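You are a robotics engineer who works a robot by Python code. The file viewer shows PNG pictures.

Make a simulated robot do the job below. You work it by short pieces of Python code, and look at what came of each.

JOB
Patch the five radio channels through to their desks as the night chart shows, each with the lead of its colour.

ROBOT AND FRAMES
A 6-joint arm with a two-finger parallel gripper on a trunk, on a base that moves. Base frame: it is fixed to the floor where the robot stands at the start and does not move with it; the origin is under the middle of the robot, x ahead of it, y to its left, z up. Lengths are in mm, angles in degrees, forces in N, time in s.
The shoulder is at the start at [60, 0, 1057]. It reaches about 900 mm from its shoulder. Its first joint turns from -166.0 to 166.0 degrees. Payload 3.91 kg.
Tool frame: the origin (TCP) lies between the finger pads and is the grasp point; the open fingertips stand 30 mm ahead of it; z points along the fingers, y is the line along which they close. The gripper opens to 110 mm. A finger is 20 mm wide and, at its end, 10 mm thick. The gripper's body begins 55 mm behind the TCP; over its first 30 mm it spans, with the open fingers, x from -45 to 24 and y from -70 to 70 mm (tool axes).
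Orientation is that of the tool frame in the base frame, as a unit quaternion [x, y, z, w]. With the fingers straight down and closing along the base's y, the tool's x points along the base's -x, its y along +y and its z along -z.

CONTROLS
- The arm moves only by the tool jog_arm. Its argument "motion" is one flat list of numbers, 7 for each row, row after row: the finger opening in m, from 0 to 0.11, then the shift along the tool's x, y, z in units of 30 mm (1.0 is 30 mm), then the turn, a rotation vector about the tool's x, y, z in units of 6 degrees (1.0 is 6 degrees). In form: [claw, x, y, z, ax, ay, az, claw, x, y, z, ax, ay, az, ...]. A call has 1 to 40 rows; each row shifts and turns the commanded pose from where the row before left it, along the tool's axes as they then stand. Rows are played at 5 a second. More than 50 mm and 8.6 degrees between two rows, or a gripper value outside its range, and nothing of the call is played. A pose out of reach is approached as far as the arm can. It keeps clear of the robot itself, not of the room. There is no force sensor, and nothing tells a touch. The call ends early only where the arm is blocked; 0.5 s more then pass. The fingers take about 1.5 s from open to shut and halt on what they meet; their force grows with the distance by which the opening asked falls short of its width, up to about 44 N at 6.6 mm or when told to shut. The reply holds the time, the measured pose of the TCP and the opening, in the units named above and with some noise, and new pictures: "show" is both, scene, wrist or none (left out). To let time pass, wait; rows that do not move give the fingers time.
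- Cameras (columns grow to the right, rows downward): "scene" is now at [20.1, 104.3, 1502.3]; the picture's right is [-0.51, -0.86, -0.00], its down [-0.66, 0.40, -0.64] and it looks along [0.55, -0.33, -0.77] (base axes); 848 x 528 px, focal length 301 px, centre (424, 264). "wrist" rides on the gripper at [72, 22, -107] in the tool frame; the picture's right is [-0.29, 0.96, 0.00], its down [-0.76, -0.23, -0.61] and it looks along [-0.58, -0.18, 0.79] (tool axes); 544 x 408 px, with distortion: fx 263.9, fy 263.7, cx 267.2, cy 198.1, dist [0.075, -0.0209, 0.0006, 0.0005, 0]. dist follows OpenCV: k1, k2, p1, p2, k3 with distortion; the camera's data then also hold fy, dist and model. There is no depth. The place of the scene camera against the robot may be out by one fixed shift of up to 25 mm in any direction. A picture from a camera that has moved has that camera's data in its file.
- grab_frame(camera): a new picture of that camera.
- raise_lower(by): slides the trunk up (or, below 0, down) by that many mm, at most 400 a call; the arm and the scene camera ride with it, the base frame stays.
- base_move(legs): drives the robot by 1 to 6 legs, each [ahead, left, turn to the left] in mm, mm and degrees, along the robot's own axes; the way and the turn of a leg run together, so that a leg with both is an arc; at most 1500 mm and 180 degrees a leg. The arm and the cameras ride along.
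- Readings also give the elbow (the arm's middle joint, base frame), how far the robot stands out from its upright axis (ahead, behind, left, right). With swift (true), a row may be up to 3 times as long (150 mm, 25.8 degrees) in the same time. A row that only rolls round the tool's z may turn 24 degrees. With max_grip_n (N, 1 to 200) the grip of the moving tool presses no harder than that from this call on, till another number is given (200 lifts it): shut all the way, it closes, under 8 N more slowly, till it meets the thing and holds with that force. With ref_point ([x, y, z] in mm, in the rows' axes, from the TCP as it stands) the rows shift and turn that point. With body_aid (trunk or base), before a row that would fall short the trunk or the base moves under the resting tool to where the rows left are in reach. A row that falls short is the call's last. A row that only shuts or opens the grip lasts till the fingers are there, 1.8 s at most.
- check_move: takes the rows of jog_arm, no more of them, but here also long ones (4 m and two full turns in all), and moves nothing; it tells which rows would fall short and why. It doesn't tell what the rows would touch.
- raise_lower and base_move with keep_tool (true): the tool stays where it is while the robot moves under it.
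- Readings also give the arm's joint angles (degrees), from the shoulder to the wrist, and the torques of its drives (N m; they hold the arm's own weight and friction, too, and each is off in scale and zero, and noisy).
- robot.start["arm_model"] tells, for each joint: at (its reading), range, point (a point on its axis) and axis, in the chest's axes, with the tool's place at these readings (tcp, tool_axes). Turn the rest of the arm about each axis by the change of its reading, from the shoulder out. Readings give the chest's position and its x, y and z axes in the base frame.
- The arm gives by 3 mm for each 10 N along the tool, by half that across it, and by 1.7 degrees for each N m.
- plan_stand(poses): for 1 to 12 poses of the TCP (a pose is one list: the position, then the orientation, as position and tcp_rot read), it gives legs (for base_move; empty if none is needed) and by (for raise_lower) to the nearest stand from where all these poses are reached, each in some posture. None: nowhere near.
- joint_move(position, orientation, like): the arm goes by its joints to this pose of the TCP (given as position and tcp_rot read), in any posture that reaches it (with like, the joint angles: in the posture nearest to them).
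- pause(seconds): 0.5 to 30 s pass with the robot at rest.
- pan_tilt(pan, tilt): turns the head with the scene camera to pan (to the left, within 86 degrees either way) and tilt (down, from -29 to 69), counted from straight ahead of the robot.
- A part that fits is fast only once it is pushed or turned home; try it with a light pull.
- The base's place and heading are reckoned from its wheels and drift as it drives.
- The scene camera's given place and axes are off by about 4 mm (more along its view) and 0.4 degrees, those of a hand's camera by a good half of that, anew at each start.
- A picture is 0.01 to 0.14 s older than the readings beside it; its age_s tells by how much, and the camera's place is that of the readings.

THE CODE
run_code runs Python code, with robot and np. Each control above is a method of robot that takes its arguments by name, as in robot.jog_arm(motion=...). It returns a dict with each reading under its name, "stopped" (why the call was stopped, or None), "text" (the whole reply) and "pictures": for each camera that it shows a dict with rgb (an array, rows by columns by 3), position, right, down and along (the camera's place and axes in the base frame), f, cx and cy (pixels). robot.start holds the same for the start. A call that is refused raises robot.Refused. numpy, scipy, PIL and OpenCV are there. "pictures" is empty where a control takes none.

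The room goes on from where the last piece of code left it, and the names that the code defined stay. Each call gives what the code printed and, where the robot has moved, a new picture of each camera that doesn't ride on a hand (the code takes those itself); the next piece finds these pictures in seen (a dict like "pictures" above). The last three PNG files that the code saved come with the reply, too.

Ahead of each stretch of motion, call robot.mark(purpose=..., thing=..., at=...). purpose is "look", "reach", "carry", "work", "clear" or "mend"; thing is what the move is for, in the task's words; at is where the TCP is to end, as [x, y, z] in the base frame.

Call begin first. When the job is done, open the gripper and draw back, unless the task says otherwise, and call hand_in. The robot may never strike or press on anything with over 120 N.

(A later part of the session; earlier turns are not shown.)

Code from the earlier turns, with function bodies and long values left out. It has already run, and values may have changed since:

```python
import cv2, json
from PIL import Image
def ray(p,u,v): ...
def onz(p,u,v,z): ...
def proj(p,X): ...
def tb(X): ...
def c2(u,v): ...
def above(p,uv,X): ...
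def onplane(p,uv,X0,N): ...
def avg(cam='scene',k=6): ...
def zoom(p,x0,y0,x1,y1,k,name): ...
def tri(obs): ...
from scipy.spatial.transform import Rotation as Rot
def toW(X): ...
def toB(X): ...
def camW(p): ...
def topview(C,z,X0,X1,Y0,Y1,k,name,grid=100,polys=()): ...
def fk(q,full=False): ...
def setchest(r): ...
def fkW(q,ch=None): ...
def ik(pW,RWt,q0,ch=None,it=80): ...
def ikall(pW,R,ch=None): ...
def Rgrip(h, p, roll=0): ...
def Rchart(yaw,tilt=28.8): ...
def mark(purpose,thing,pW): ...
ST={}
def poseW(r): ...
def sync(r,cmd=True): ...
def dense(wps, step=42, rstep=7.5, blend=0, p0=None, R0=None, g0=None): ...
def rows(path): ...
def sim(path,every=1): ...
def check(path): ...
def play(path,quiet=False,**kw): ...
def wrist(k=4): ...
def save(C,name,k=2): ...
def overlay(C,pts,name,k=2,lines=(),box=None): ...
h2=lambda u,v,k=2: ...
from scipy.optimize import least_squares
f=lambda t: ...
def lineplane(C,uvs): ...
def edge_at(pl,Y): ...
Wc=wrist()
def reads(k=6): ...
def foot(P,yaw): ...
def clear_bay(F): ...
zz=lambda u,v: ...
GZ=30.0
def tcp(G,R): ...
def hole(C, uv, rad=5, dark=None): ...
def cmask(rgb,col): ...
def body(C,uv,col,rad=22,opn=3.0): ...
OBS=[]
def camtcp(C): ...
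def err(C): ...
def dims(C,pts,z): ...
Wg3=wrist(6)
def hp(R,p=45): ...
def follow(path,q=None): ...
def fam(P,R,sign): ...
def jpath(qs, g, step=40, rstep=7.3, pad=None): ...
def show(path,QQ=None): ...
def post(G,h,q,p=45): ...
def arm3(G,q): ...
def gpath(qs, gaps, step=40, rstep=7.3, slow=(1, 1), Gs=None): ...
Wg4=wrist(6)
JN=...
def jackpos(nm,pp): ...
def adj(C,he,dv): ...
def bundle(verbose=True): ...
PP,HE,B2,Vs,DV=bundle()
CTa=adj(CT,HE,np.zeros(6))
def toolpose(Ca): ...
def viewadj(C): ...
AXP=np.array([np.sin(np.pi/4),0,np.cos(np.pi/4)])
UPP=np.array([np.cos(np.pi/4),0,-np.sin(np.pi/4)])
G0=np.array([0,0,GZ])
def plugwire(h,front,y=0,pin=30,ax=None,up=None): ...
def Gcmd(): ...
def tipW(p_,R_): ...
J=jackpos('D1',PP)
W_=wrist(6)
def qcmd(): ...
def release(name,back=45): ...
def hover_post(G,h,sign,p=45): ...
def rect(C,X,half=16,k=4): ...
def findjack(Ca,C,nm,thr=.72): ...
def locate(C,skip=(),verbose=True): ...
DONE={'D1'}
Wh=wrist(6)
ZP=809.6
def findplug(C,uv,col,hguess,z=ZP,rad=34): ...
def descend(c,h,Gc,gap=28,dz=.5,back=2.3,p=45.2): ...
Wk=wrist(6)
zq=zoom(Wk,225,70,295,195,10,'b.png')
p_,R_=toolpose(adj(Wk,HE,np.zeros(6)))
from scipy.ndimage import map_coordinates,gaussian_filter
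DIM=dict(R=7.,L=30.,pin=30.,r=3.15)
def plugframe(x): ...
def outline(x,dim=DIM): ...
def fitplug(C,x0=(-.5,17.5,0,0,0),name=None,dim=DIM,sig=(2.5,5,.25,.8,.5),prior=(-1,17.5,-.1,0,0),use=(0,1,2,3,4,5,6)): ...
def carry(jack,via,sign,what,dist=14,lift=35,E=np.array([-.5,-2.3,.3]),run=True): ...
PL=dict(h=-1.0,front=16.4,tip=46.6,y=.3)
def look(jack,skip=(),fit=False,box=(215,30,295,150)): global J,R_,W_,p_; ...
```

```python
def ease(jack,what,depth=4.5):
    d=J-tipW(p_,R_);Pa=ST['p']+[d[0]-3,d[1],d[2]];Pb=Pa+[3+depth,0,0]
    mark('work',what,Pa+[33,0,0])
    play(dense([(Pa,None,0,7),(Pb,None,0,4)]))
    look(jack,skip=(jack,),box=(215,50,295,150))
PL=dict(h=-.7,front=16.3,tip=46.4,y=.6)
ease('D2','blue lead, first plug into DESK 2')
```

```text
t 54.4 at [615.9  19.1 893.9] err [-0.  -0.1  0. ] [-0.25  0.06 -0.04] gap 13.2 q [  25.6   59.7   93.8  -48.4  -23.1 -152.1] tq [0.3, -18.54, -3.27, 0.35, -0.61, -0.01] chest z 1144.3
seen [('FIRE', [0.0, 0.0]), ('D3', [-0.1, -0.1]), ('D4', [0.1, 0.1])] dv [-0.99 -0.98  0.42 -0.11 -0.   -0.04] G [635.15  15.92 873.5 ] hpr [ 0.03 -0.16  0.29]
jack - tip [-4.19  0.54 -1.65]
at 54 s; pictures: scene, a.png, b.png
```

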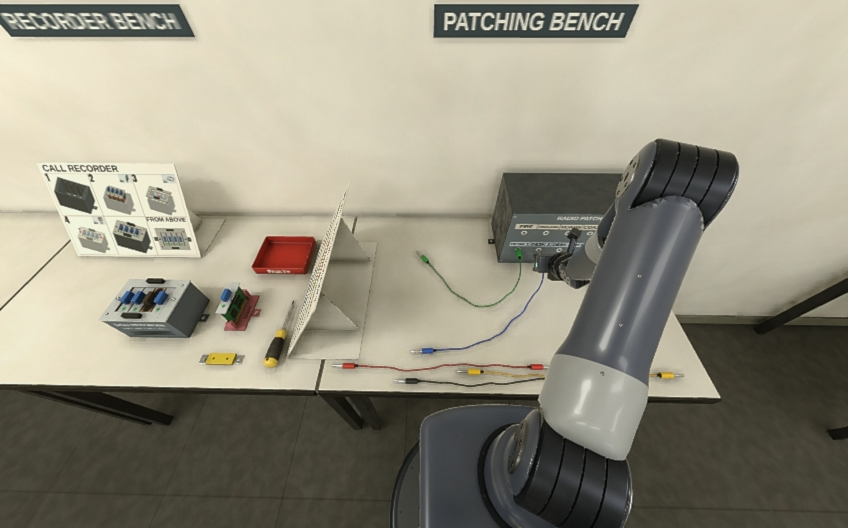

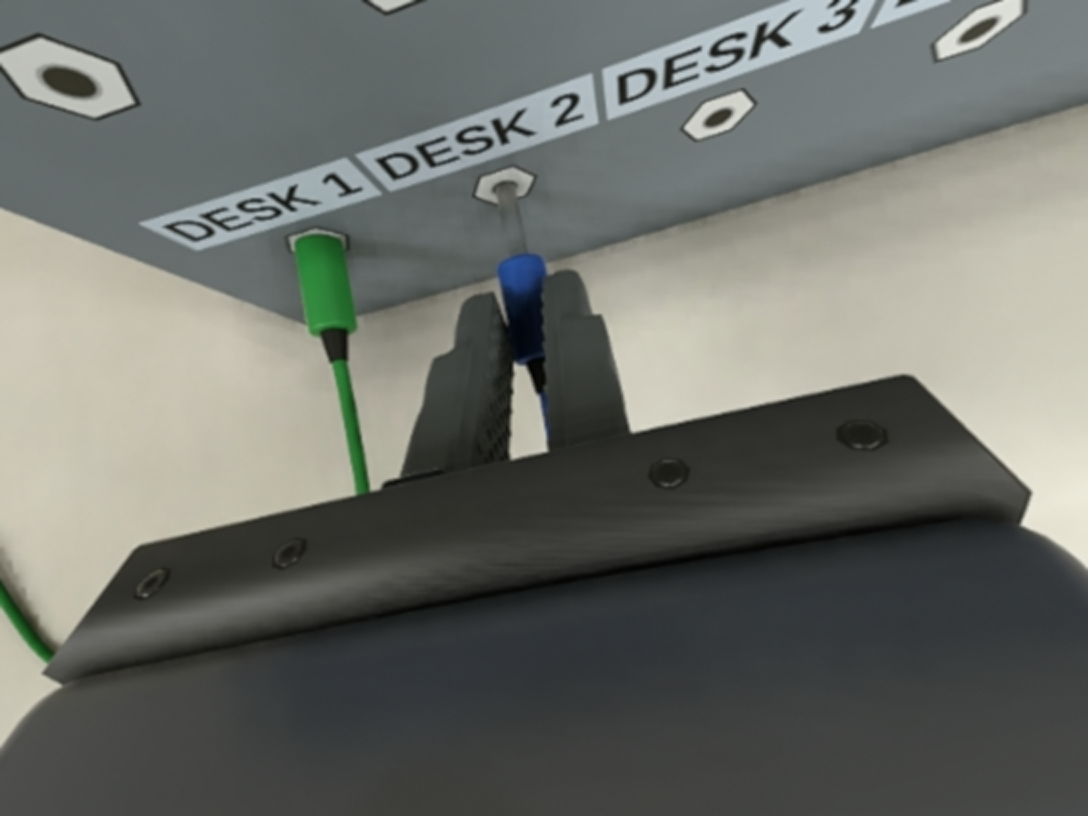

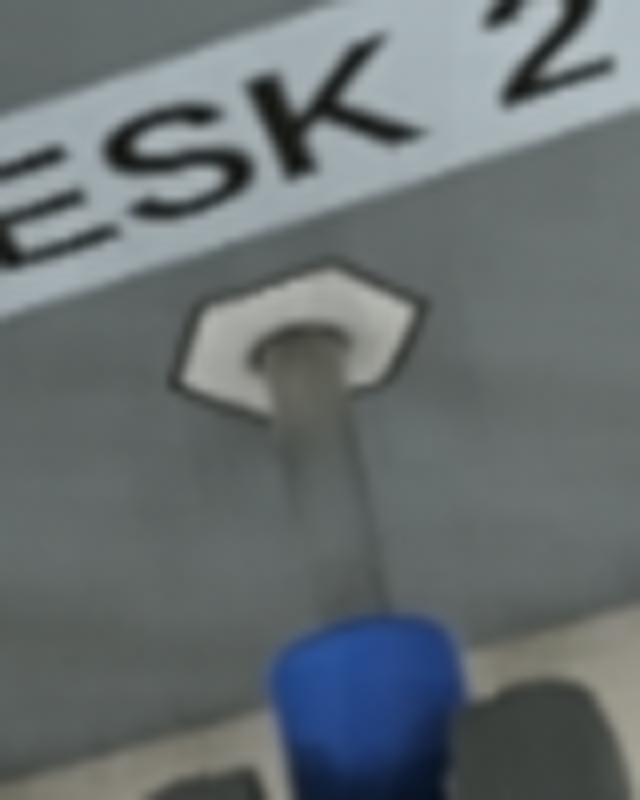

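```python
def depth_now(jack,name=None):
    global W_,p_,R_
    W_=wrist(5);Cc,p_,R_,ob=locate(W_,(jack,),verbose=False);d=jackpos(jack,PP)-tipW(p_,R_)
    if name: zoom(W_,215,95,305,195,7,name)
    return d,ob
def home(jack,dy,dz,over=9.5):
    rest=30.4+(J-tipW(p_,R_))[0];G=Gcmd()+[0,dy,dz];R1=ST['R'].copy();R2=R1@Rot.from_euler('y',.7,degrees=True).as_matrix()
    play(dense([(tcp(G+[4,0,0],R1),R1,0,5),(tcp(G+[rest-1,0,0],R1),R1,0,7),(tcp(G+[rest+over,0,0],R2),R2,0,3.6)]))
    d,ob=depth_now(jack,'a.png');print('pressed: jack - tip',d,[(n_,u.round(1).tolist()) for n_,u in ob]);ST['neutral']=(G+[rest,0,0],R1);ST['ob']=ob
    return d
def pull(jack,by=1.8):
    G,R1=ST['neutral']
    play(dense([(tcp(G-[by,0,0],R1),R1,0,6)]))
    d,ob=depth_now(jack,'b.png');print('pulled: jack - tip',d,[(n_,u.round(1).tolist()) for n_,u in ob])
print(hp(ST['R']@Rot.from_euler('y',.7,degrees=True).as_matrix()))
d=home('D2',.5,-.6)
if d[0]<-29.4: pull('D2')
```

```text
[0.  0.7 0. ]
t 56.4 at [641.1  18.1 893.5] err [-10.3  -1.5   0.5] [-0.05  1.14 -0.37] gap 13.2 q [  24.1   61.4   88.5  -53.5  -19.6 -144.9] tq [-4.32, -21.01, -10.86, 0.68, -3.03, -0.1] chest z 1143.0
pressed: jack - tip [-29.18   1.2   -0.17] [('FIRE', [37.3, 105.3]), ('AMBULANCE', [204.9, 48.7]), ('D3', [369.0, 97.9]), ('D4', [504.8, 56.0])]
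at 56 s; pictures: scene, a.png
```

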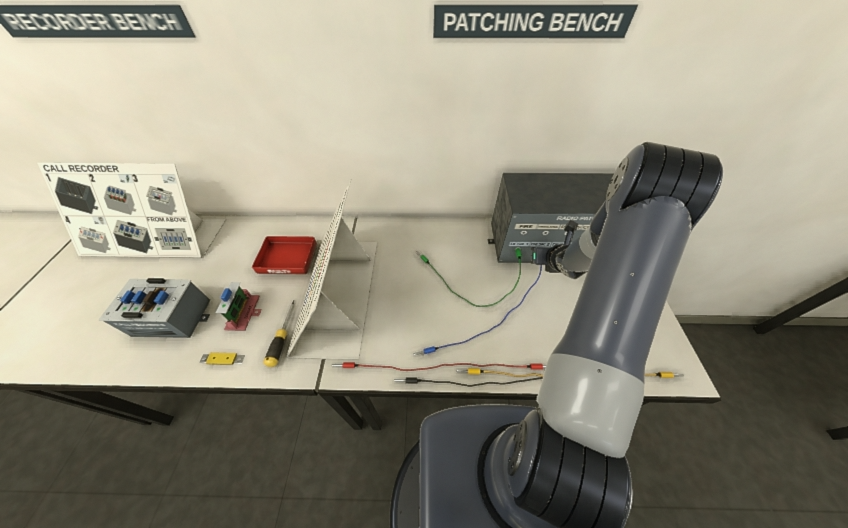

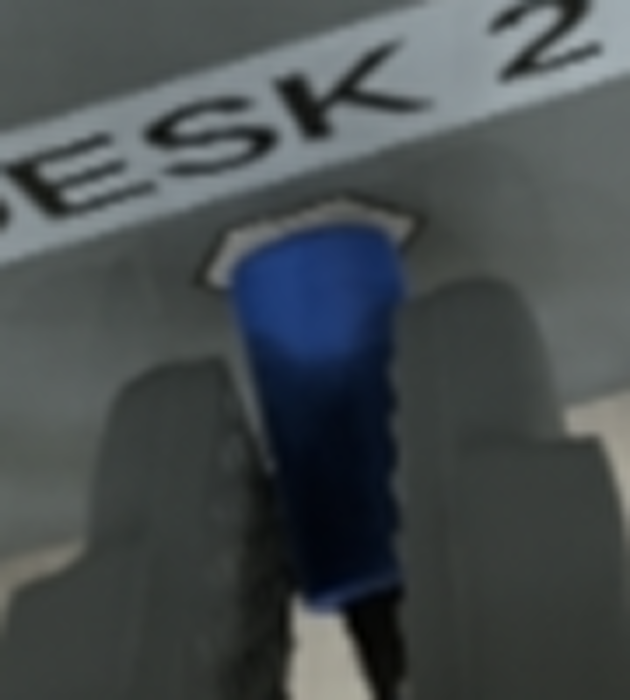

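```python
play(dense([(ST['p']+[4,1.0,0],None,0,2.2)]))
d,ob=depth_now('D2','a.png');print('pressed: jack - tip',d,[(n_,u.round(1).tolist()) for n_,u in ob])
```

```text
t 56.9 at [641.7  18.2 893.8] err [-13.7  -2.5   0.8] [-0.16  1.41 -0.31] gap 13.2 q [  23.9   61.3   88.2  -54.4  -19.  -143.8] tq [-6.42, -23.45, -13.98, 0.81, -4.09, -0.04] chest z 1143.0
pressed: jack - tip [-29.72   1.22  -0.07] [('FIRE', [37.9, 108.1]), ('AMBULANCE', [205.9, 51.6]), ('D3', [369.2, 98.7]), ('D4', [504.8, 56.9])]
at 57 s; pictures: scene, a.png
```

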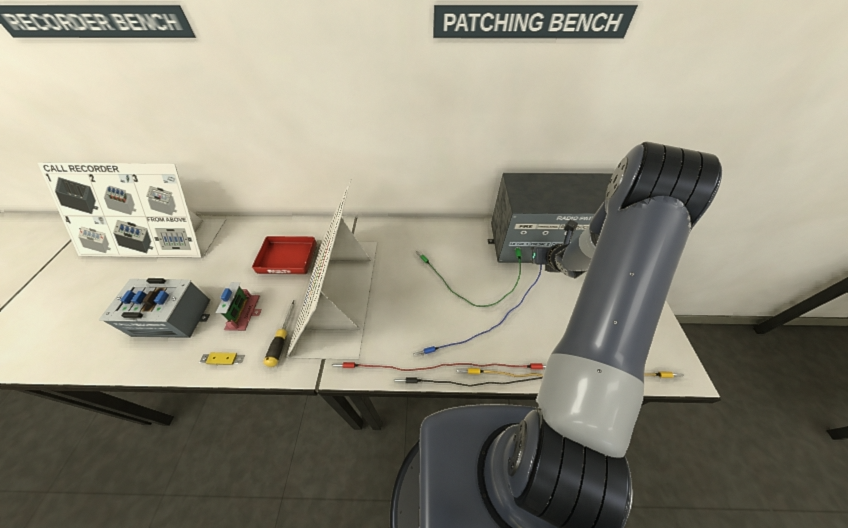

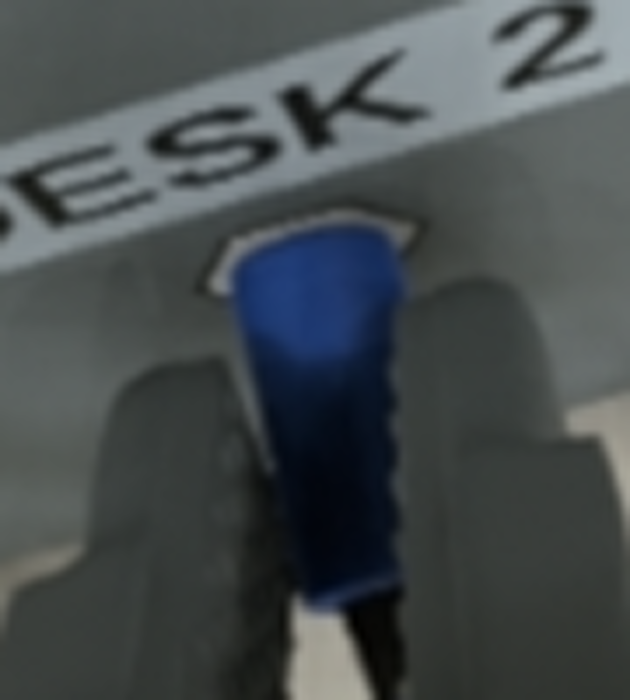

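```python
d0=d.copy()
play(dense([(ST['p']+[2,0,0],None,0,2.2)]))
d,ob=depth_now('D2','a.png');print('pressed: jack - tip',d,[(n_,u.round(1).tolist()) for n_,u in ob])
if d0[0]-d[0]<.25: pull('D2',2.3)
```

```text
t 57.3 at [641.2  17.5 893.1] err [-16.2  -3.2   0.1] [-0.13  1.67 -0.32] gap 13.2 q [  23.8   61.3   88.   -55.   -18.7 -143.2] tq [-6.85, -23.97, -15.74, 0.85, -4.6, 0.0] chest z 1144.6
pressed: jack - tip [-29.69   1.24   0.04] [('FIRE', [38.1, 109.1]), ('AMBULANCE', [206.0, 52.5]), ('D3', [369.2, 98.7]), ('D4', [504.7, 56.7])]
t 58.4 at [640.7  17.5 892.9] err [ 0.9 -2.1 -0.4] [-0.34 -0.14 -0.21] gap 13.2 q [  24.2   61.2   89.3  -50.5  -20.6 -148.2] tq [-1.01, -17.83, -1.77, 0.0, -0.4, -0.01] chest z 1144.1
pulled: jack - tip [-29.79   1.16  -1.14] [('FIRE', [39.1, 104.6]), ('AMBULANCE', [206.6, 48.6]), ('D3', [369.1, 99.5]), ('D4', [503.7, 58.3])]
at 58 s; pictures: scene, a.png, b.png
```

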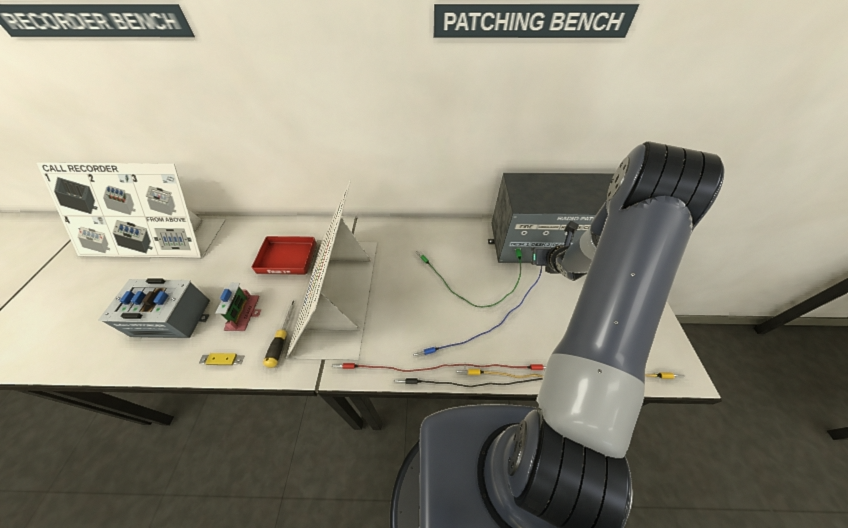

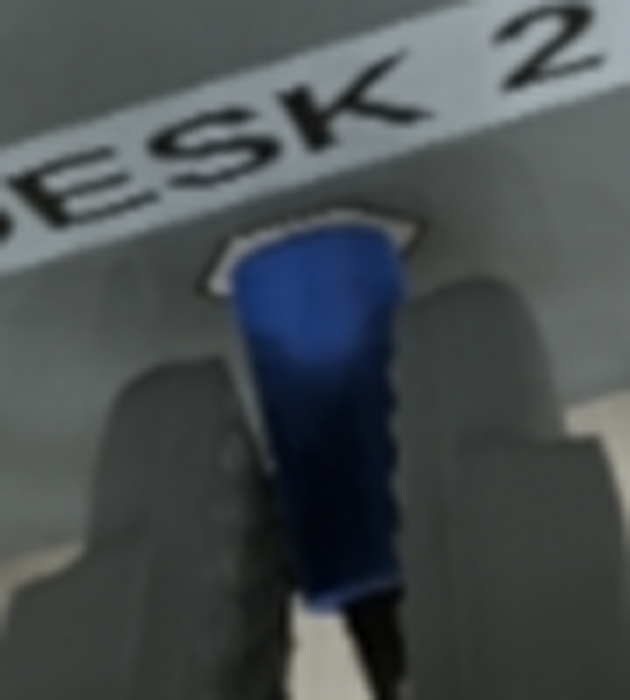

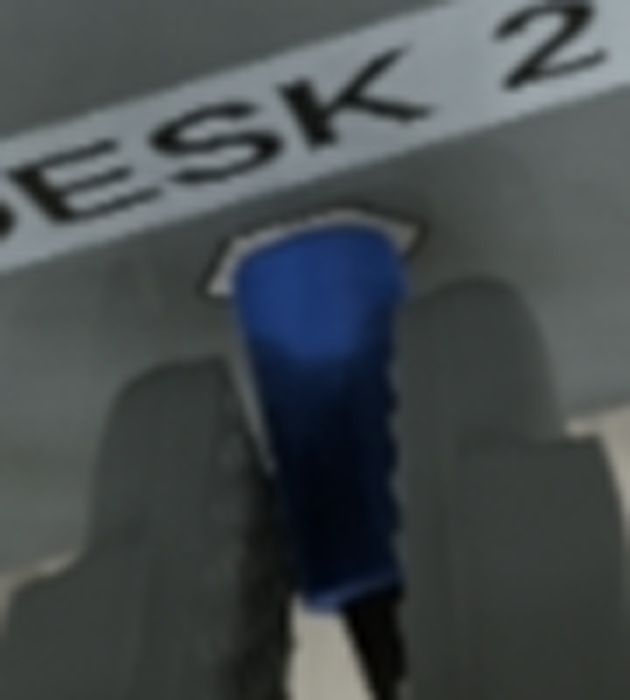

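```python
DONE.add('D2')
def goto_plug(prev,G,h,sign,what,via=(),gap=28,run=True,up=55):
    rel=release(prev);q0=follow(rel);G0_=rel[-1][0]+rel[-1][1][:,2]*GZ
    a=np.array([np.cos(np.radians(h)),np.sin(np.radians(h)),0]);Ge=np.array(G,float)-a*8+[0,0,up]
    qe=hover_post(Ge,h,sign);G1=G0_+[-45,np.clip(Ge[1]-G0_[1],-25,25),40];q1=post(G1,0,q0)
    pts=[G1]+[np.array(v,float) for v in via]+[Ge];L=np.r_[0,np.cumsum([np.linalg.norm(b-a_) for a_,b in zip(pts[:-1],pts[1:])])]
    qs=[q0,q1]+[arm3(v,q1+(qe-q1)*l/L[-1]) for v,l in zip(pts[1:-1],L[1:-1])]+[qe]
    pth,QQ=gpath(qs,np.linspace(30,gap,len(qs)),slow=(1,2),Gs=[G0_]+pts)
    txt=robot.check_move(motion=rows(rel+pth))['text']
    if not run: show(pth,QQ);print(txt);return
    assert 'every row' in txt,txt
    play(rel,quiet=True)
    mark('reach',what,tcp(G,Rgrip(h,45)))
    play(pth)
    global Wh
    Wh=wrist(6);save(Wh,'a.png')
goto_plug('blue lead, first plug',(331,77,810),-90,-1,'red lead, first plug',gap=22,run=False)
```

```text
0 G [606.  35. 930.] hpr [0. 0. 0.] [  25.   49.  103.  -51.  -22. -149.]
1 G [574.  48. 944.] hpr [-0. -1. -0.] [  25.   44.  109.  -50.  -22. -150.]
2 G [536.  57. 944.] hpr [-4. -4. -3.] [  26.   41.  115.  -50.  -21. -146.]
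3 G [507.  63. 942.] hpr [-9. -8. -6.] [  26.   38.  119.  -50.  -18. -140.]
4 G [484.  68. 941.] hpr [-14. -12.  -8.] [  25.   36.  121.  -51.  -14. -133.]
5 G [465.  71. 938.] hpr [-19. -16.  -9.] [  24.   34.  123.  -52.  -11. -125.]
6 G [449.  74. 935.] hpr [-25. -19.  -9.] [  23.   33.  124.  -53.   -7. -116.]
7 G [434.  76. 932.] hpr [-32. -22.  -9.] [  21.   32.  125.  -55.   -3. -108.]
8 G [420.  78. 928.] hpr [-39. -25.  -8.] [ 20.  32. 126. -56.   1. -99.]
9 G [408.  80. 923.] hpr [-46. -27.  -7.] [ 18.  32. 126. -58.   5. -89.]
10 G [396.  81. 918.] hpr [-54. -27.  -4.] [ 15.  33. 126. -60.  10. -79.]
11 G [385.  82. 913.] hpr [-61. -27.  -2.] [ 12.  34. 126. -62.  14. -69.]
12 G [375.  83. 906.] hpr [-69. -26.   0.] [  9.  36. 126. -64.  19. -58.]
13 G [365.  84. 899.] hpr [-76. -23.   2.] [  6.  38. 126. -67.  24. -47.]
14 G [355.  84. 891.] hpr [-82. -18.   4.] [  2.  42. 126. -69.  29. -35.]
15 G [346.  85. 883.] hpr [-86. -13.   4.] [ -3.  46. 125. -72.  34. -22.]
16 G [338.  85. 874.] hpr [-89.  -6.   3.] [ -7.  51. 125. -75.  39. -10.]
17 G [331.  85. 865.] hpr [-90.   0.   0.] [-12.  57. 124. -78.  45.   2.]
every row is in reach
at 58 s; pictures: scene
```

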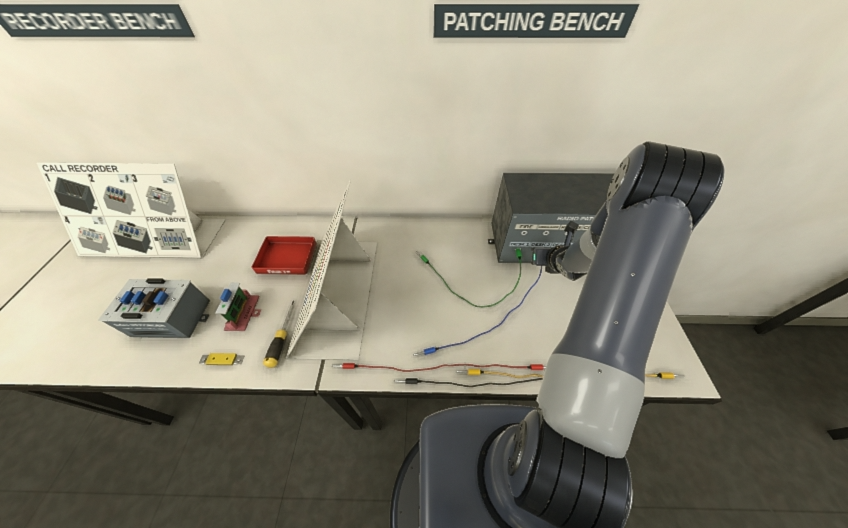

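```python
goto_plug('blue lead, first plug',(331,77,810),-90,-1,'red lead, first plug',gap=24)
Ca=adj(Wh,HE,np.zeros(6));print(proj(Ca,(331,77,ZP))*2)
```

```text
t 63.8 at [331.2 107.5 886.7] err [0.2 1.2 0.5] [ 0.14 -0.16 -0.18] gap 25.1 q [-12.1  57.  124.4 -78.4  44.6   2.4] tq [-0.01, -14.37, 1.51, 0.15, 0.74, -0.04] chest z 1142.0
[[556.54 330.87]]
at 64 s; pictures: scene, a.png
```

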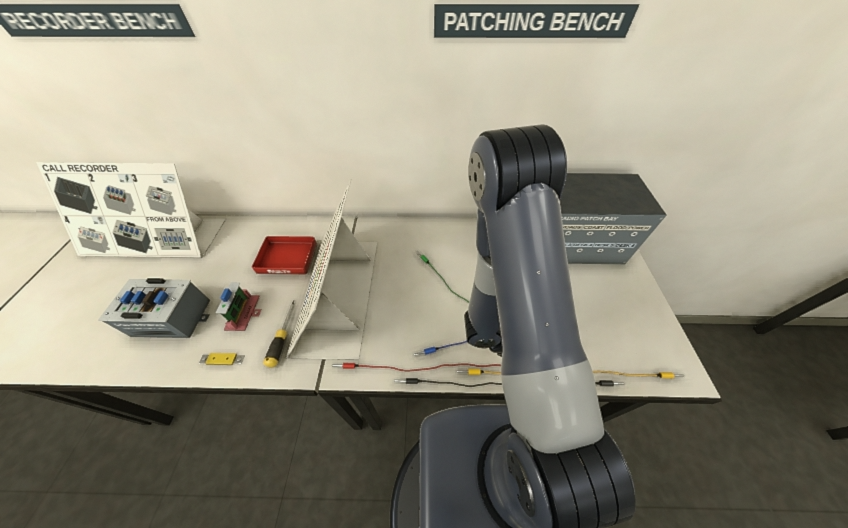

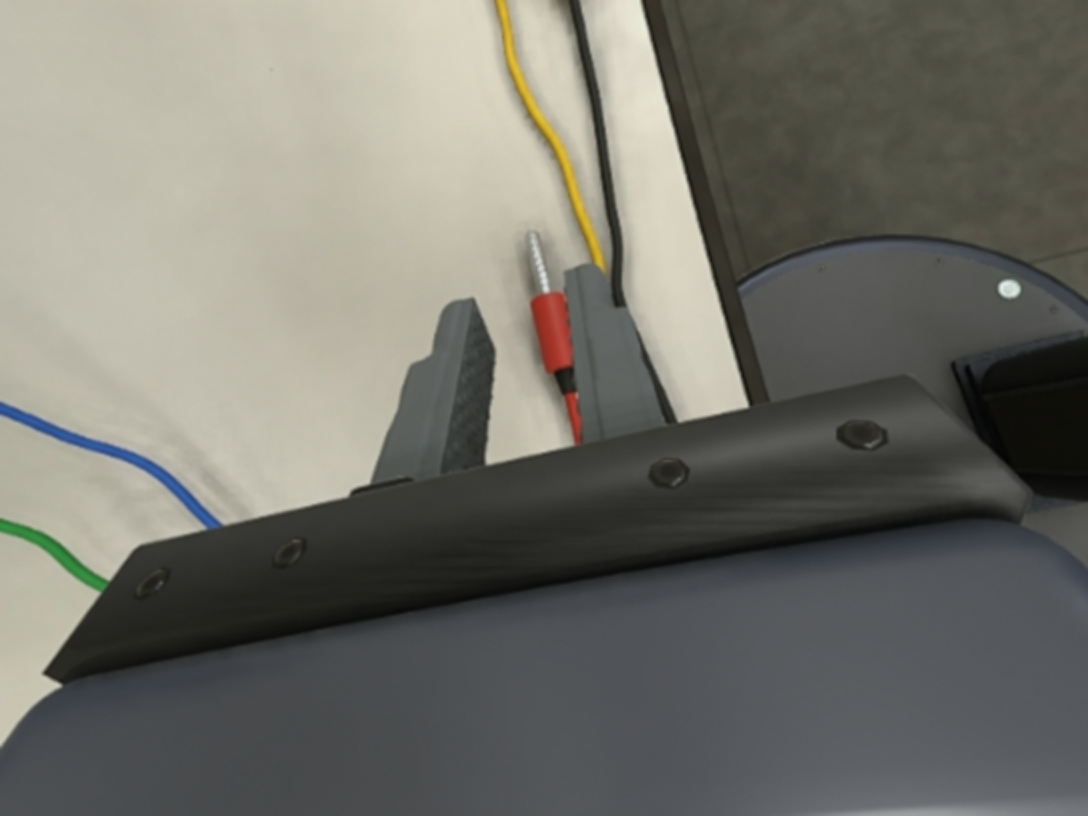

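```python
c,h,Gc=findplug(Wh,h2(552,330),'red',-90)
print([onz(Ca,*h2(*q),ZP) for q in [(532,231),(548,296),(566,371),(531,299),(547,372)]])
print('yellow',onz(Ca,*h2(598,262),ZP-5))
Cb=adj(Wc,HE,np.zeros(6));print([onz(Cb,*h2(*q),z) for q,z in [((655,343),ZP),((668,300),ZP-5),((675,345),ZP-5),((680,380),ZP-5)]])
zoom(Wh,240,105,320,225,8,'b.png')
```

```text
red centre [332.69  75.76] size [12.38 30.22] heading -93.3 G cam [331.15  85.2  865.57] G read [331.24  86.3  865.44] G cmd [331.01  85.   865.  ]
[array([331.98,  33.61, 809.6 ]), array([331.42,  61.91, 809.6 ]), array([331.01,  93.46, 809.6 ]), array([338.43,  61.19, 809.6 ]), array([338.49,  91.98, 809.6 ])]
yellow [309.14  52.2  804.6 ]
[array([334.7 ,  77.29, 809.6 ]), array([309.66,  47.44, 804.6 ]), array([310.3 ,  96.07, 804.6 ]), array([311.49, 137.78, 804.6 ])]
at 64 s; pictures: b.png
```

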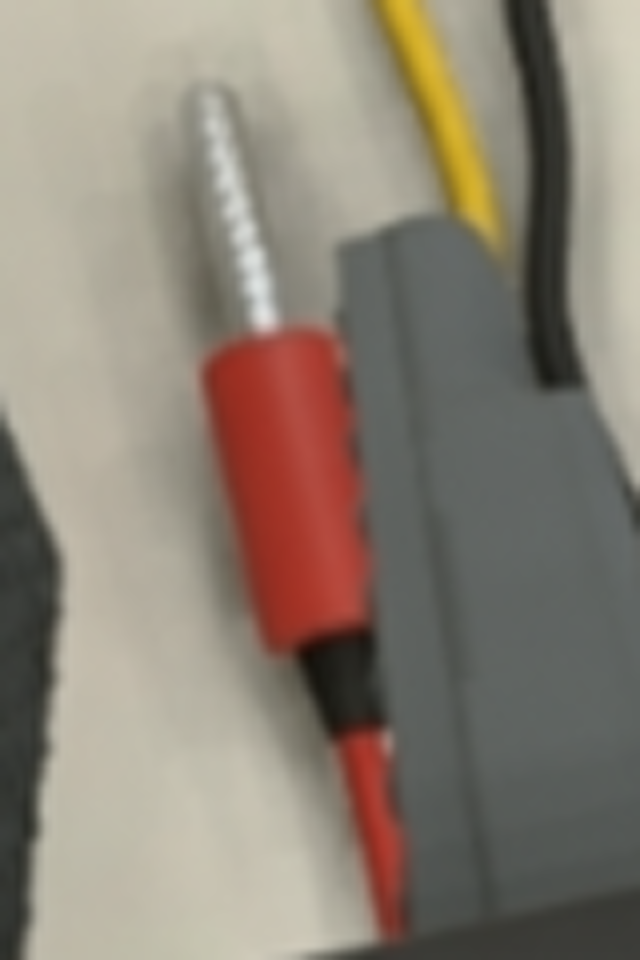

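```python
def grasp(c,h,Gc,what,gap=26,dz=.2,back=2.0):
    global Wk,PL,zq
    path=descend(np.array(c,float),h,Gc,gap=gap,dz=dz,back=back)
    txt=robot.check_move(motion=rows(path))['text'];assert 'every row' in txt,txt
    mark('reach',what,path[-1][0])
    play(path+[[path[-1][0],path[-1][1],0]])
    Wk=wrist(6);save(Wk,'a.png')
    p_,R_=toolpose(adj(Wk,HE,np.zeros(6)));Gz=((p_+R_[:,2]*GZ)[2],(ST['pm']+ST['Rm'][:,2]*GZ)[2],Gcmd()[2]);print('G z cam, read, cmd',np.round(Gz,2),hp(R_))
    x=fitplug(Wk,x0=(-.5,16.8,0,0,0),name='b.png')
    hh=.65*(809.45-(Gz[0]+Gz[1])/2)+.35*(plugframe(x)[0]+plugframe(x)[1]*30-G0)@UPP-.2
    PL=plug_from(x,hh);print(PL)
def plug_from(x,hh):
    F,ax=plugframe(x);T=F+ax*27;u=proj(CTa,T)[0];T2=onplane(CTa,u,G0+UPP*hh,UPP)-G0
    return dict(h=float(hh),tip=float(T2@AXP+3.2),front=float(T2@AXP-27),y=float(T2[1]))
grasp((332.0,76.7,ZP),-89.6,Gc,'red lead, first plug',gap=21)
```

```text
t 65.4 at [328.9 101.  831.1] err [-2.8  1.3  0.5] [-0.47  0.26  0.06] gap 13.8 q [-10.8  68.8 120.  -87.   44.2  11.9] tq [-0.29, -15.09, 0.26, -0.19, 0.24, -0.04] chest z 1142.0
G z cam, read, cmd [811.35 809.99 809.3 ] [-89.62   0.22   0.39]
plug h,front,y,yaw,pitch [-0.65 14.38  0.04 -0.04 -0.48] tip ahead 44.4 up -1.1 y -0.0 n 49 rms 0.49
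{'h': -1.3707085274909303, 'tip': 44.759990123342085, 'front': 14.559990123342082, 'y': -0.04899910454160761}
at 66 s; pictures: scene, a.png, b.png
```

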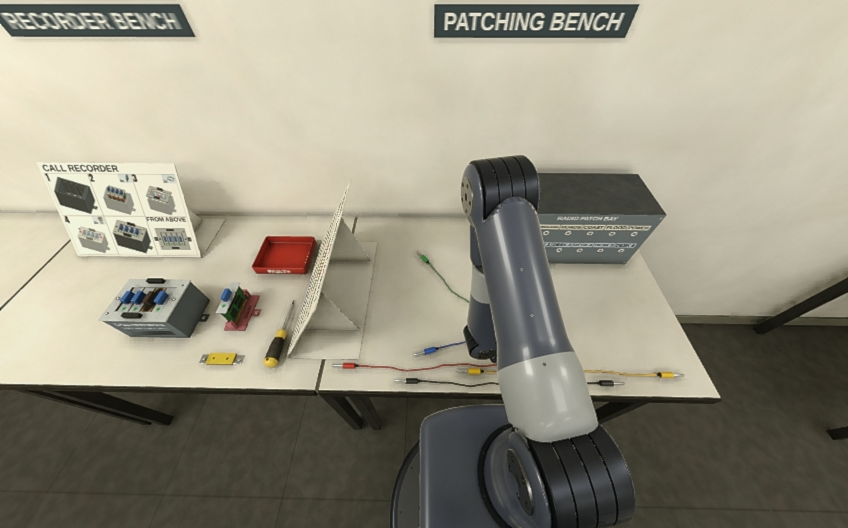

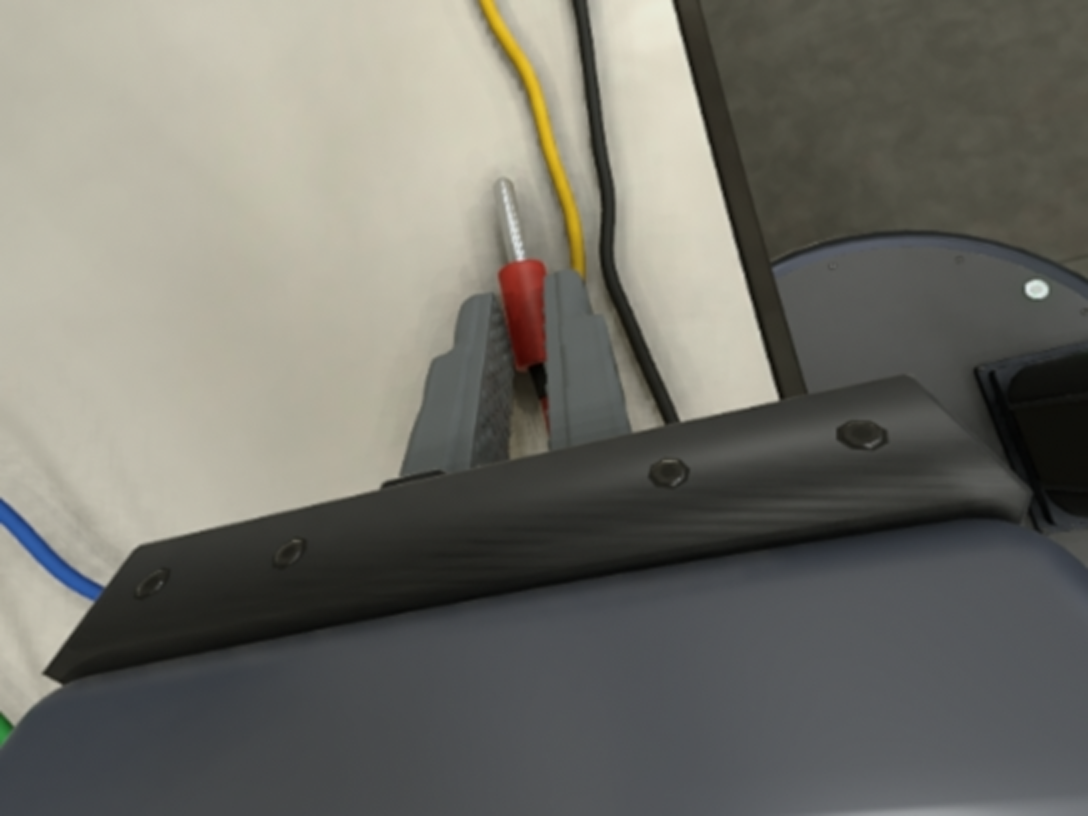

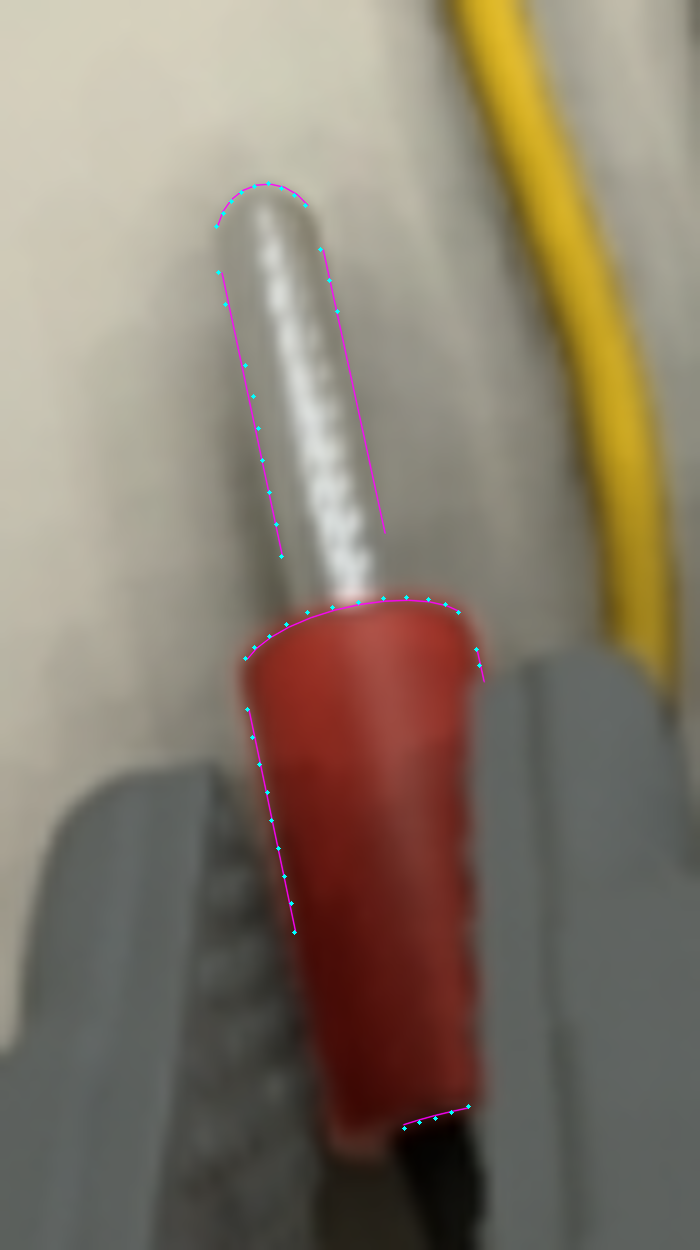

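```python
def carry(jack,via,sign,what,dist=14,lift=35,E=np.array([-1.,-2.3,.3]),run=True):
    q0=qcmd();h0=hp(ST['R'])[0];G=Gcmd();Rin=Rgrip(0,45.0)
    Ge=jackpos(jack,PP)-[dist+PL['tip'],0,PL['h']]-E
    qe=fam(tcp(Ge,Rin),Rin,sign);Gp=Ge+[-28,0,8];qp=post(Gp,0,qe)
    G1=G+[2,0,lift];qs=[q0,post(G1,h0,q0)];Gs=[G,G1];free=[]
    for v in via:
        if len(v)==4: qs.append(post(v[:3],v[3],qs[-1]));Gs.append(np.array(v[:3],float))
        else: free.append(np.array(v,float))
    pts=[Gs[-1]]+free+[Gp];L=np.r_[0,np.cumsum([np.linalg.norm(b-a) for a,b in zip(pts[:-1],pts[1:])])];q1=qs[-1]
    for v,l in zip(free,L[1:]): qs.append(arm3(v,q1+(qp-q1)*l/L[-1]));Gs.append(v)
    qs+=[qp,qe];Gs+=[Gp,Ge]
    pth,QQ=gpath(qs,0,slow=(3,3),Gs=Gs)
    pth[-1]=[tcp(Ge,Rin),Rin,0]
    txt=robot.check_move(motion=rows(pth))['text']
    if not run: show(pth,QQ);print(txt);return
    assert 'every row' in txt,txt
    mark('carry',what,tcp(Ge+[dist+30,0,0],Rin))
    play(pth)
via=[(343,-50,885,-90),(362,-170,920,-82),(440,-215,935)]
carry('D4',via,-1,'red lead, first plug to DESK 4',run=False)
```

```text
0 G [333.  79. 826.] hpr [-90.   0.  -0.] [-10.  65. 121. -85.  44.   9.]
1 G [336.  68. 857.] hpr [-88.  -0.   1.] [ -8.  58. 124. -85.  44.   3.]
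2 G [338.  31. 868.] hpr [-89.  -1.   1.] [  1.  56. 125. -90.  44.  -1.]
3 G [340.  -7. 876.] hpr [-90.  -1.   0.] [ 10.  54. 124. -96.  44.  -3.]
4 G [343. -45. 884.] hpr [-90.  -0.  -0.] [  17.   52.  123. -102.   44.   -6.]
5 G [346. -83. 895.] hpr [-89.   0.  -0.] [  24.   51.  122. -107.   43.  -10.]
6 G [ 351. -120.  905.] hpr [-87.   1.  -1.] [  31.   49.  120. -113.   40.  -14.]
7 G [ 358. -157.  916.] hpr [-84.   0.  -0.] [  38.   47.  117. -118.   36.  -20.]
8 G [ 377. -188.  926.] hpr [-78.  -1.   1.] [  42.   46.  111. -117.   29.  -31.]
9 G [ 408. -206.  932.] hpr [-72.  -4.   1.] [  43.   46.  106. -112.   21.  -44.]
10 G [ 435. -215.  935.] hpr [-65.  -6.   1.] [  45.   46.  101. -107.   15.  -56.]
11 G [ 454. -213.  935.] hpr [-58.  -7.   1.] [  45.   47.   99. -104.   10.  -65.]
12 G [ 468. -207.  933.] hpr [-51.  -9.   1.] [  46.   47.   98. -101.    4.  -74.]
13 G [ 481. -198.  930.] hpr [-44.  -9.   0.] [ 46.  47.  97. -98.  -1. -83.]
14 G [ 492. -187.  926.] hpr [-37. -10.  -0.] [ 47.  48.  96. -95.  -6. -92.]
15 G [ 502. -174.  921.] hpr [-30.  -9.  -1.] [  47.   49.   96.  -92.  -10. -100.]
16 G [ 513. -159.  916.] hpr [-23.  -8.  -2.] [  47.   50.   96.  -89.  -15. -109.]
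17 G [ 526. -143.  909.] hpr [-16.  -6.  -2.] [  47.   52.   95.  -87.  -20. -117.]
18 G [ 542. -127.  900.] hpr [-9. -4. -2.] [  46.   54.   94.  -84.  -24. -124.]
19 G [ 569. -113.  888.] hpr [-3. -1. -1.] [  45.   58.   91.  -82.  -28. -131.]
20 G [ 602. -109.  877.] hpr [0. 0. 0.] [  42.   62.   86.  -82.  -28. -131.]
21 G [ 619. -109.  872.] hpr [0. 0. 0.] [  41.   63.   83.  -83.  -27. -128.]
every row is in reach
at 66 s; pictures: scene
```

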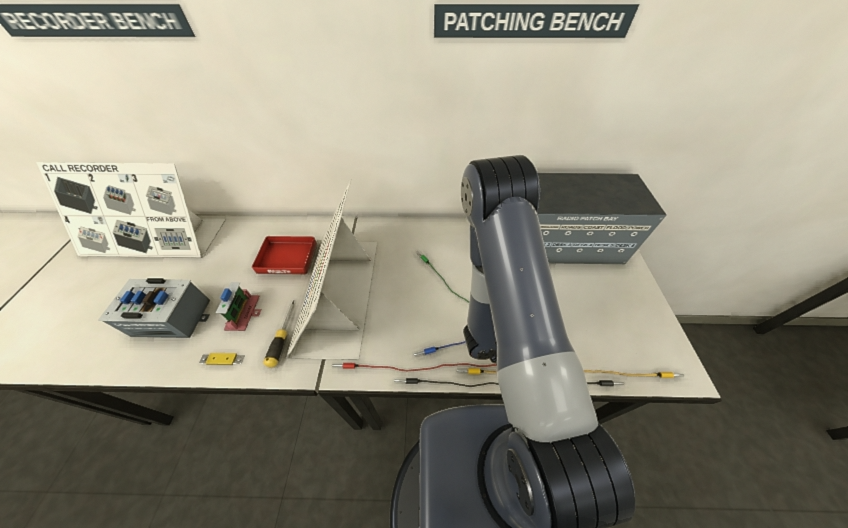

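```python
carry('D4',via,-1,'red lead, first plug to DESK 4')
look('D4',fit=True)
```

```text
t 70.5 at [ 594.5 -109.5  892.9] err [-3.5 -0.3 -0.4] [-0.22 -0.05 -0.16] gap 13.8 q [  40.9   63.5   82.7  -82.3  -27.2 -129.2] tq [0.41, -21.33, -3.77, 0.45, -0.53, -0.04] chest z 1143.7
seen [('D3', [0.0, -0.0]), ('D4', [-0.1, -0.0]), ('D5', [0.0, 0.1])] dv [-1.42  0.13 -1.03  0.03  0.09 -0.05] G [ 616.02 -112.12  871.67] hpr [-0.11 -0.07  0.16]
jack - tip [16.16  0.61  0.77]
plug h,front,y,yaw,pitch [ 0.04 13.91  0.06  0.34 -1.14] tip ahead 43.9 up -1.0 y 0.4 n 54 rms 0.65
at 70 s; pictures: scene, a.png, b.png
```

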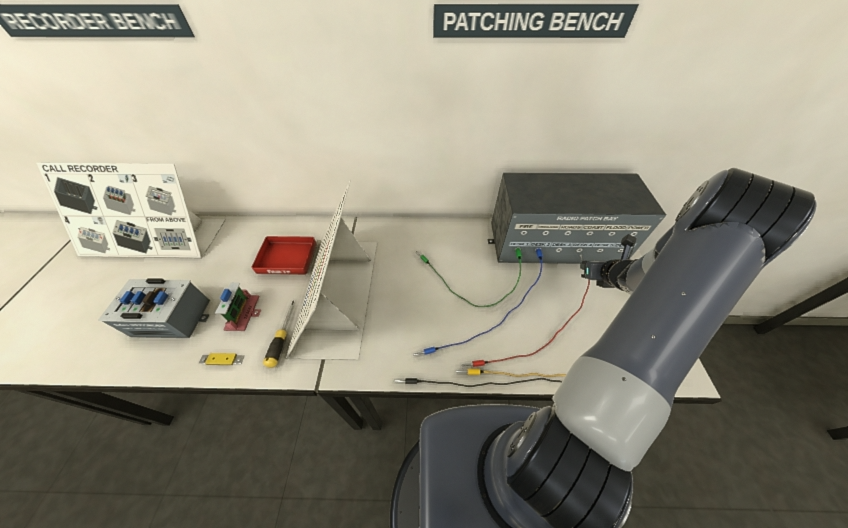

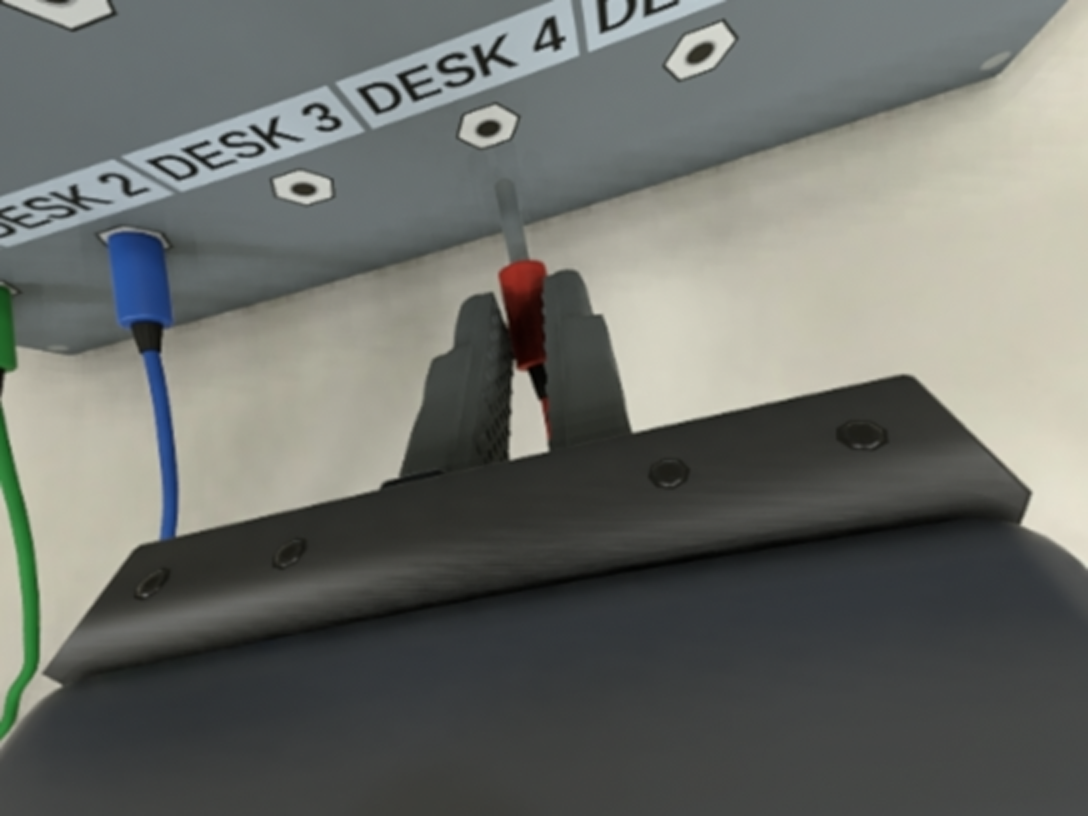

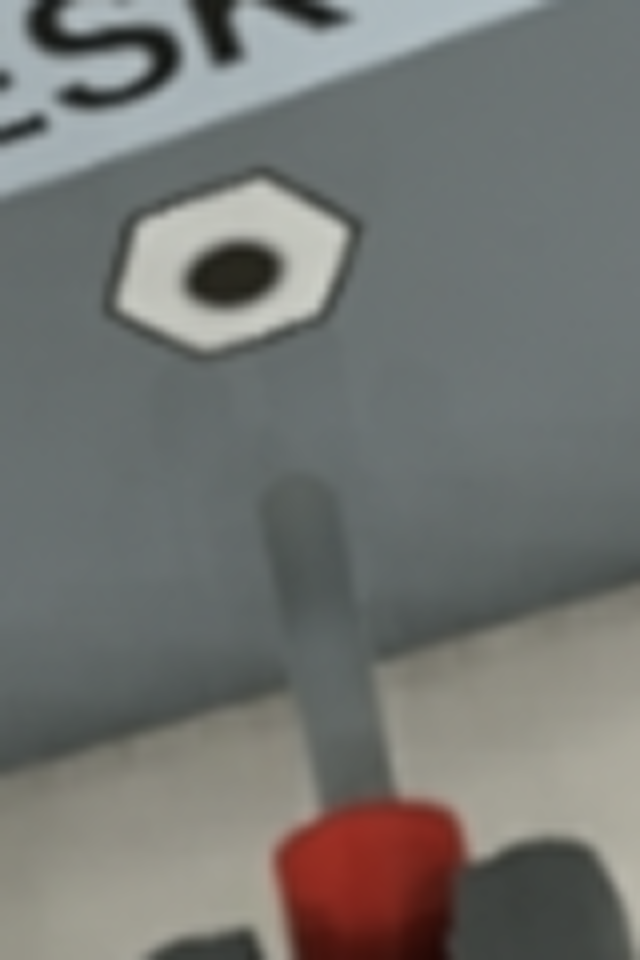

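```python
PL['y']=.2
ease('D4','red lead, first plug into DESK 4')
```

```text
t 71.8 at [ 617.6 -110.4  893.7] err [-1.  -2.  -0.4] [-0.09 -0.33  0.04] gap 13.8 q [  39.3   64.6   79.1  -85.5  -26.2 -124.1] tq [0.15, -20.25, -4.55, 0.42, -0.18, -0.09] chest z 1143.7
seen [('ROADS', [0.0, 0.1]), ('D3', [-0.1, -0.3]), ('D5', [-0.1, 0.0]), ('D6', [0.1, 0.1])] dv [-1.99 -0.86  0.55 -0.09 -0.07 -0.22] G [ 637.04 -111.68  873.58] hpr [-0.04  0.22  0.16]
jack - tip [-4.87  0.35 -1.36]
at 72 s; pictures: scene, a.png, b.png
```

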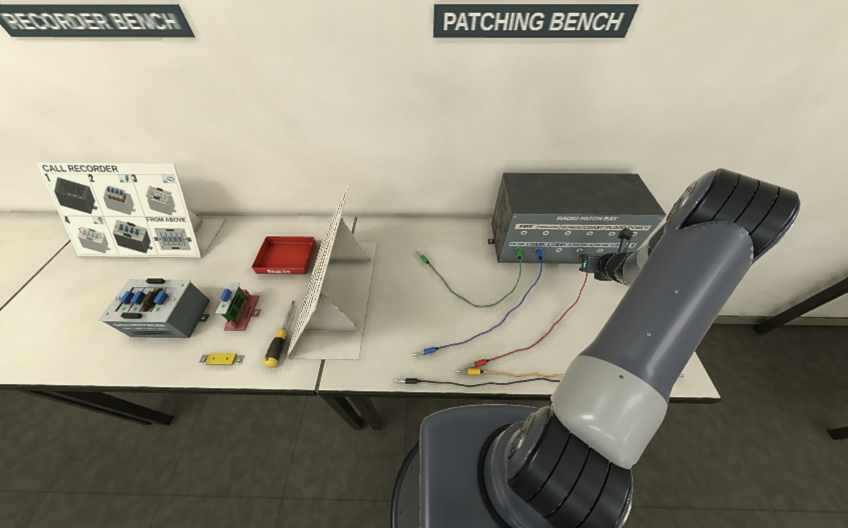

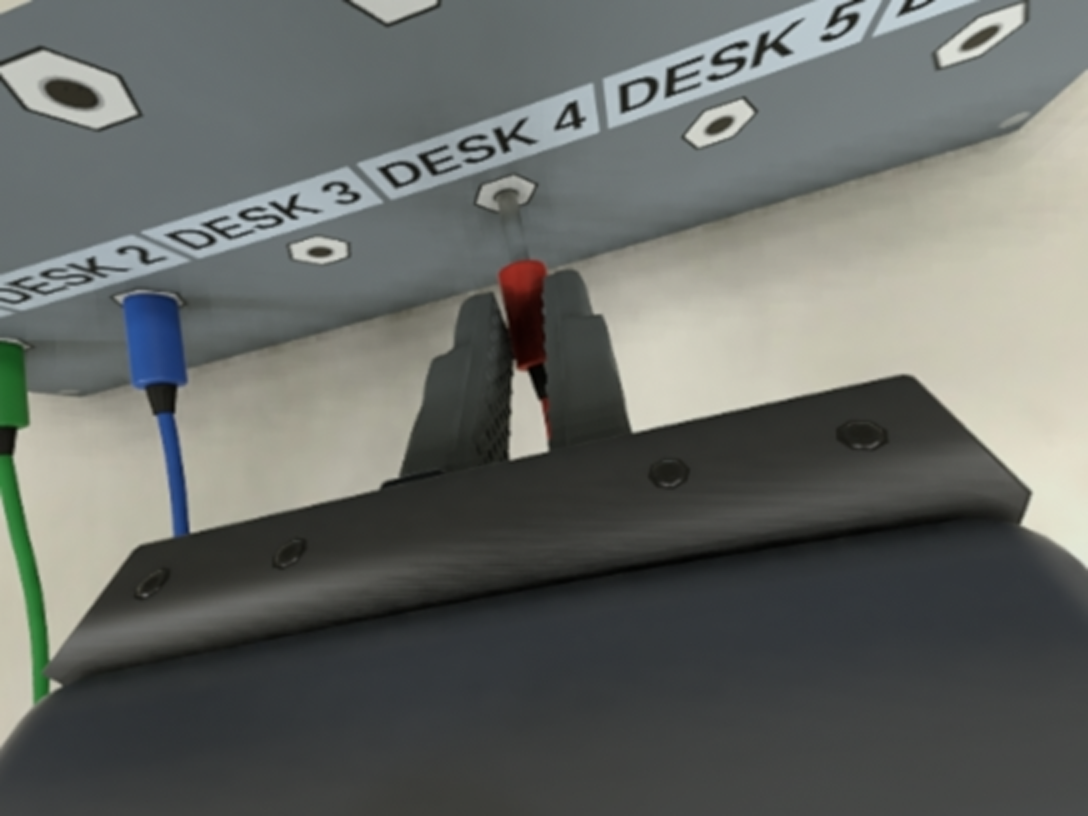

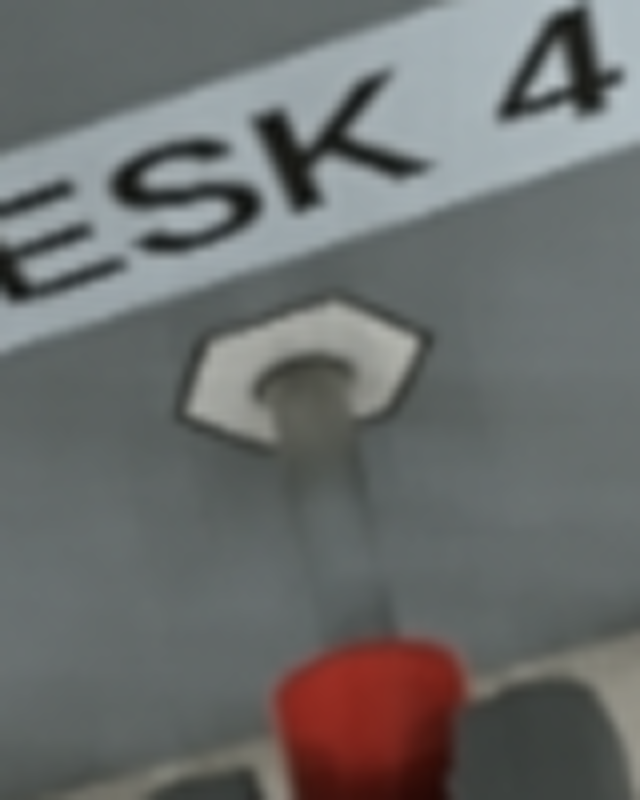

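```python
def addobs(C,skip=()):
    Ca=adj(C,HE,np.zeros(6));n_=0
    for nm in JN:
        if nm in skip or nm in DONE: continue
        u=findjack(Ca,C,nm)
        if u is not None: OBS.append((C,nm,u));n_+=1
    return n_
addobs(W_,('D4',));Wd4=W_
d=home('D4',.3,-.2,over=13)
```

```text
t 73.5 at [ 642.3 -110.7  894.1] err [-14.6  -2.5   0.5] [ 0.04  1.34 -0.21] gap 13.8 q [  37.2   66.5   73.6  -93.6  -24.4 -113.6] tq [-8.01, -24.08, -12.82, 1.78, -1.49, -0.09] chest z 1144.2
pressed: jack - tip [-29.9    0.68  -0.34] [('ROADS', [40.7, 112.5]), ('COAST', [207.2, 57.3]), ('D3', [165.0, 162.2]), ('D5', [370.0, 102.4]), ('D6', [505.9, 61.1])]
at 74 s; pictures: scene, a.png
```

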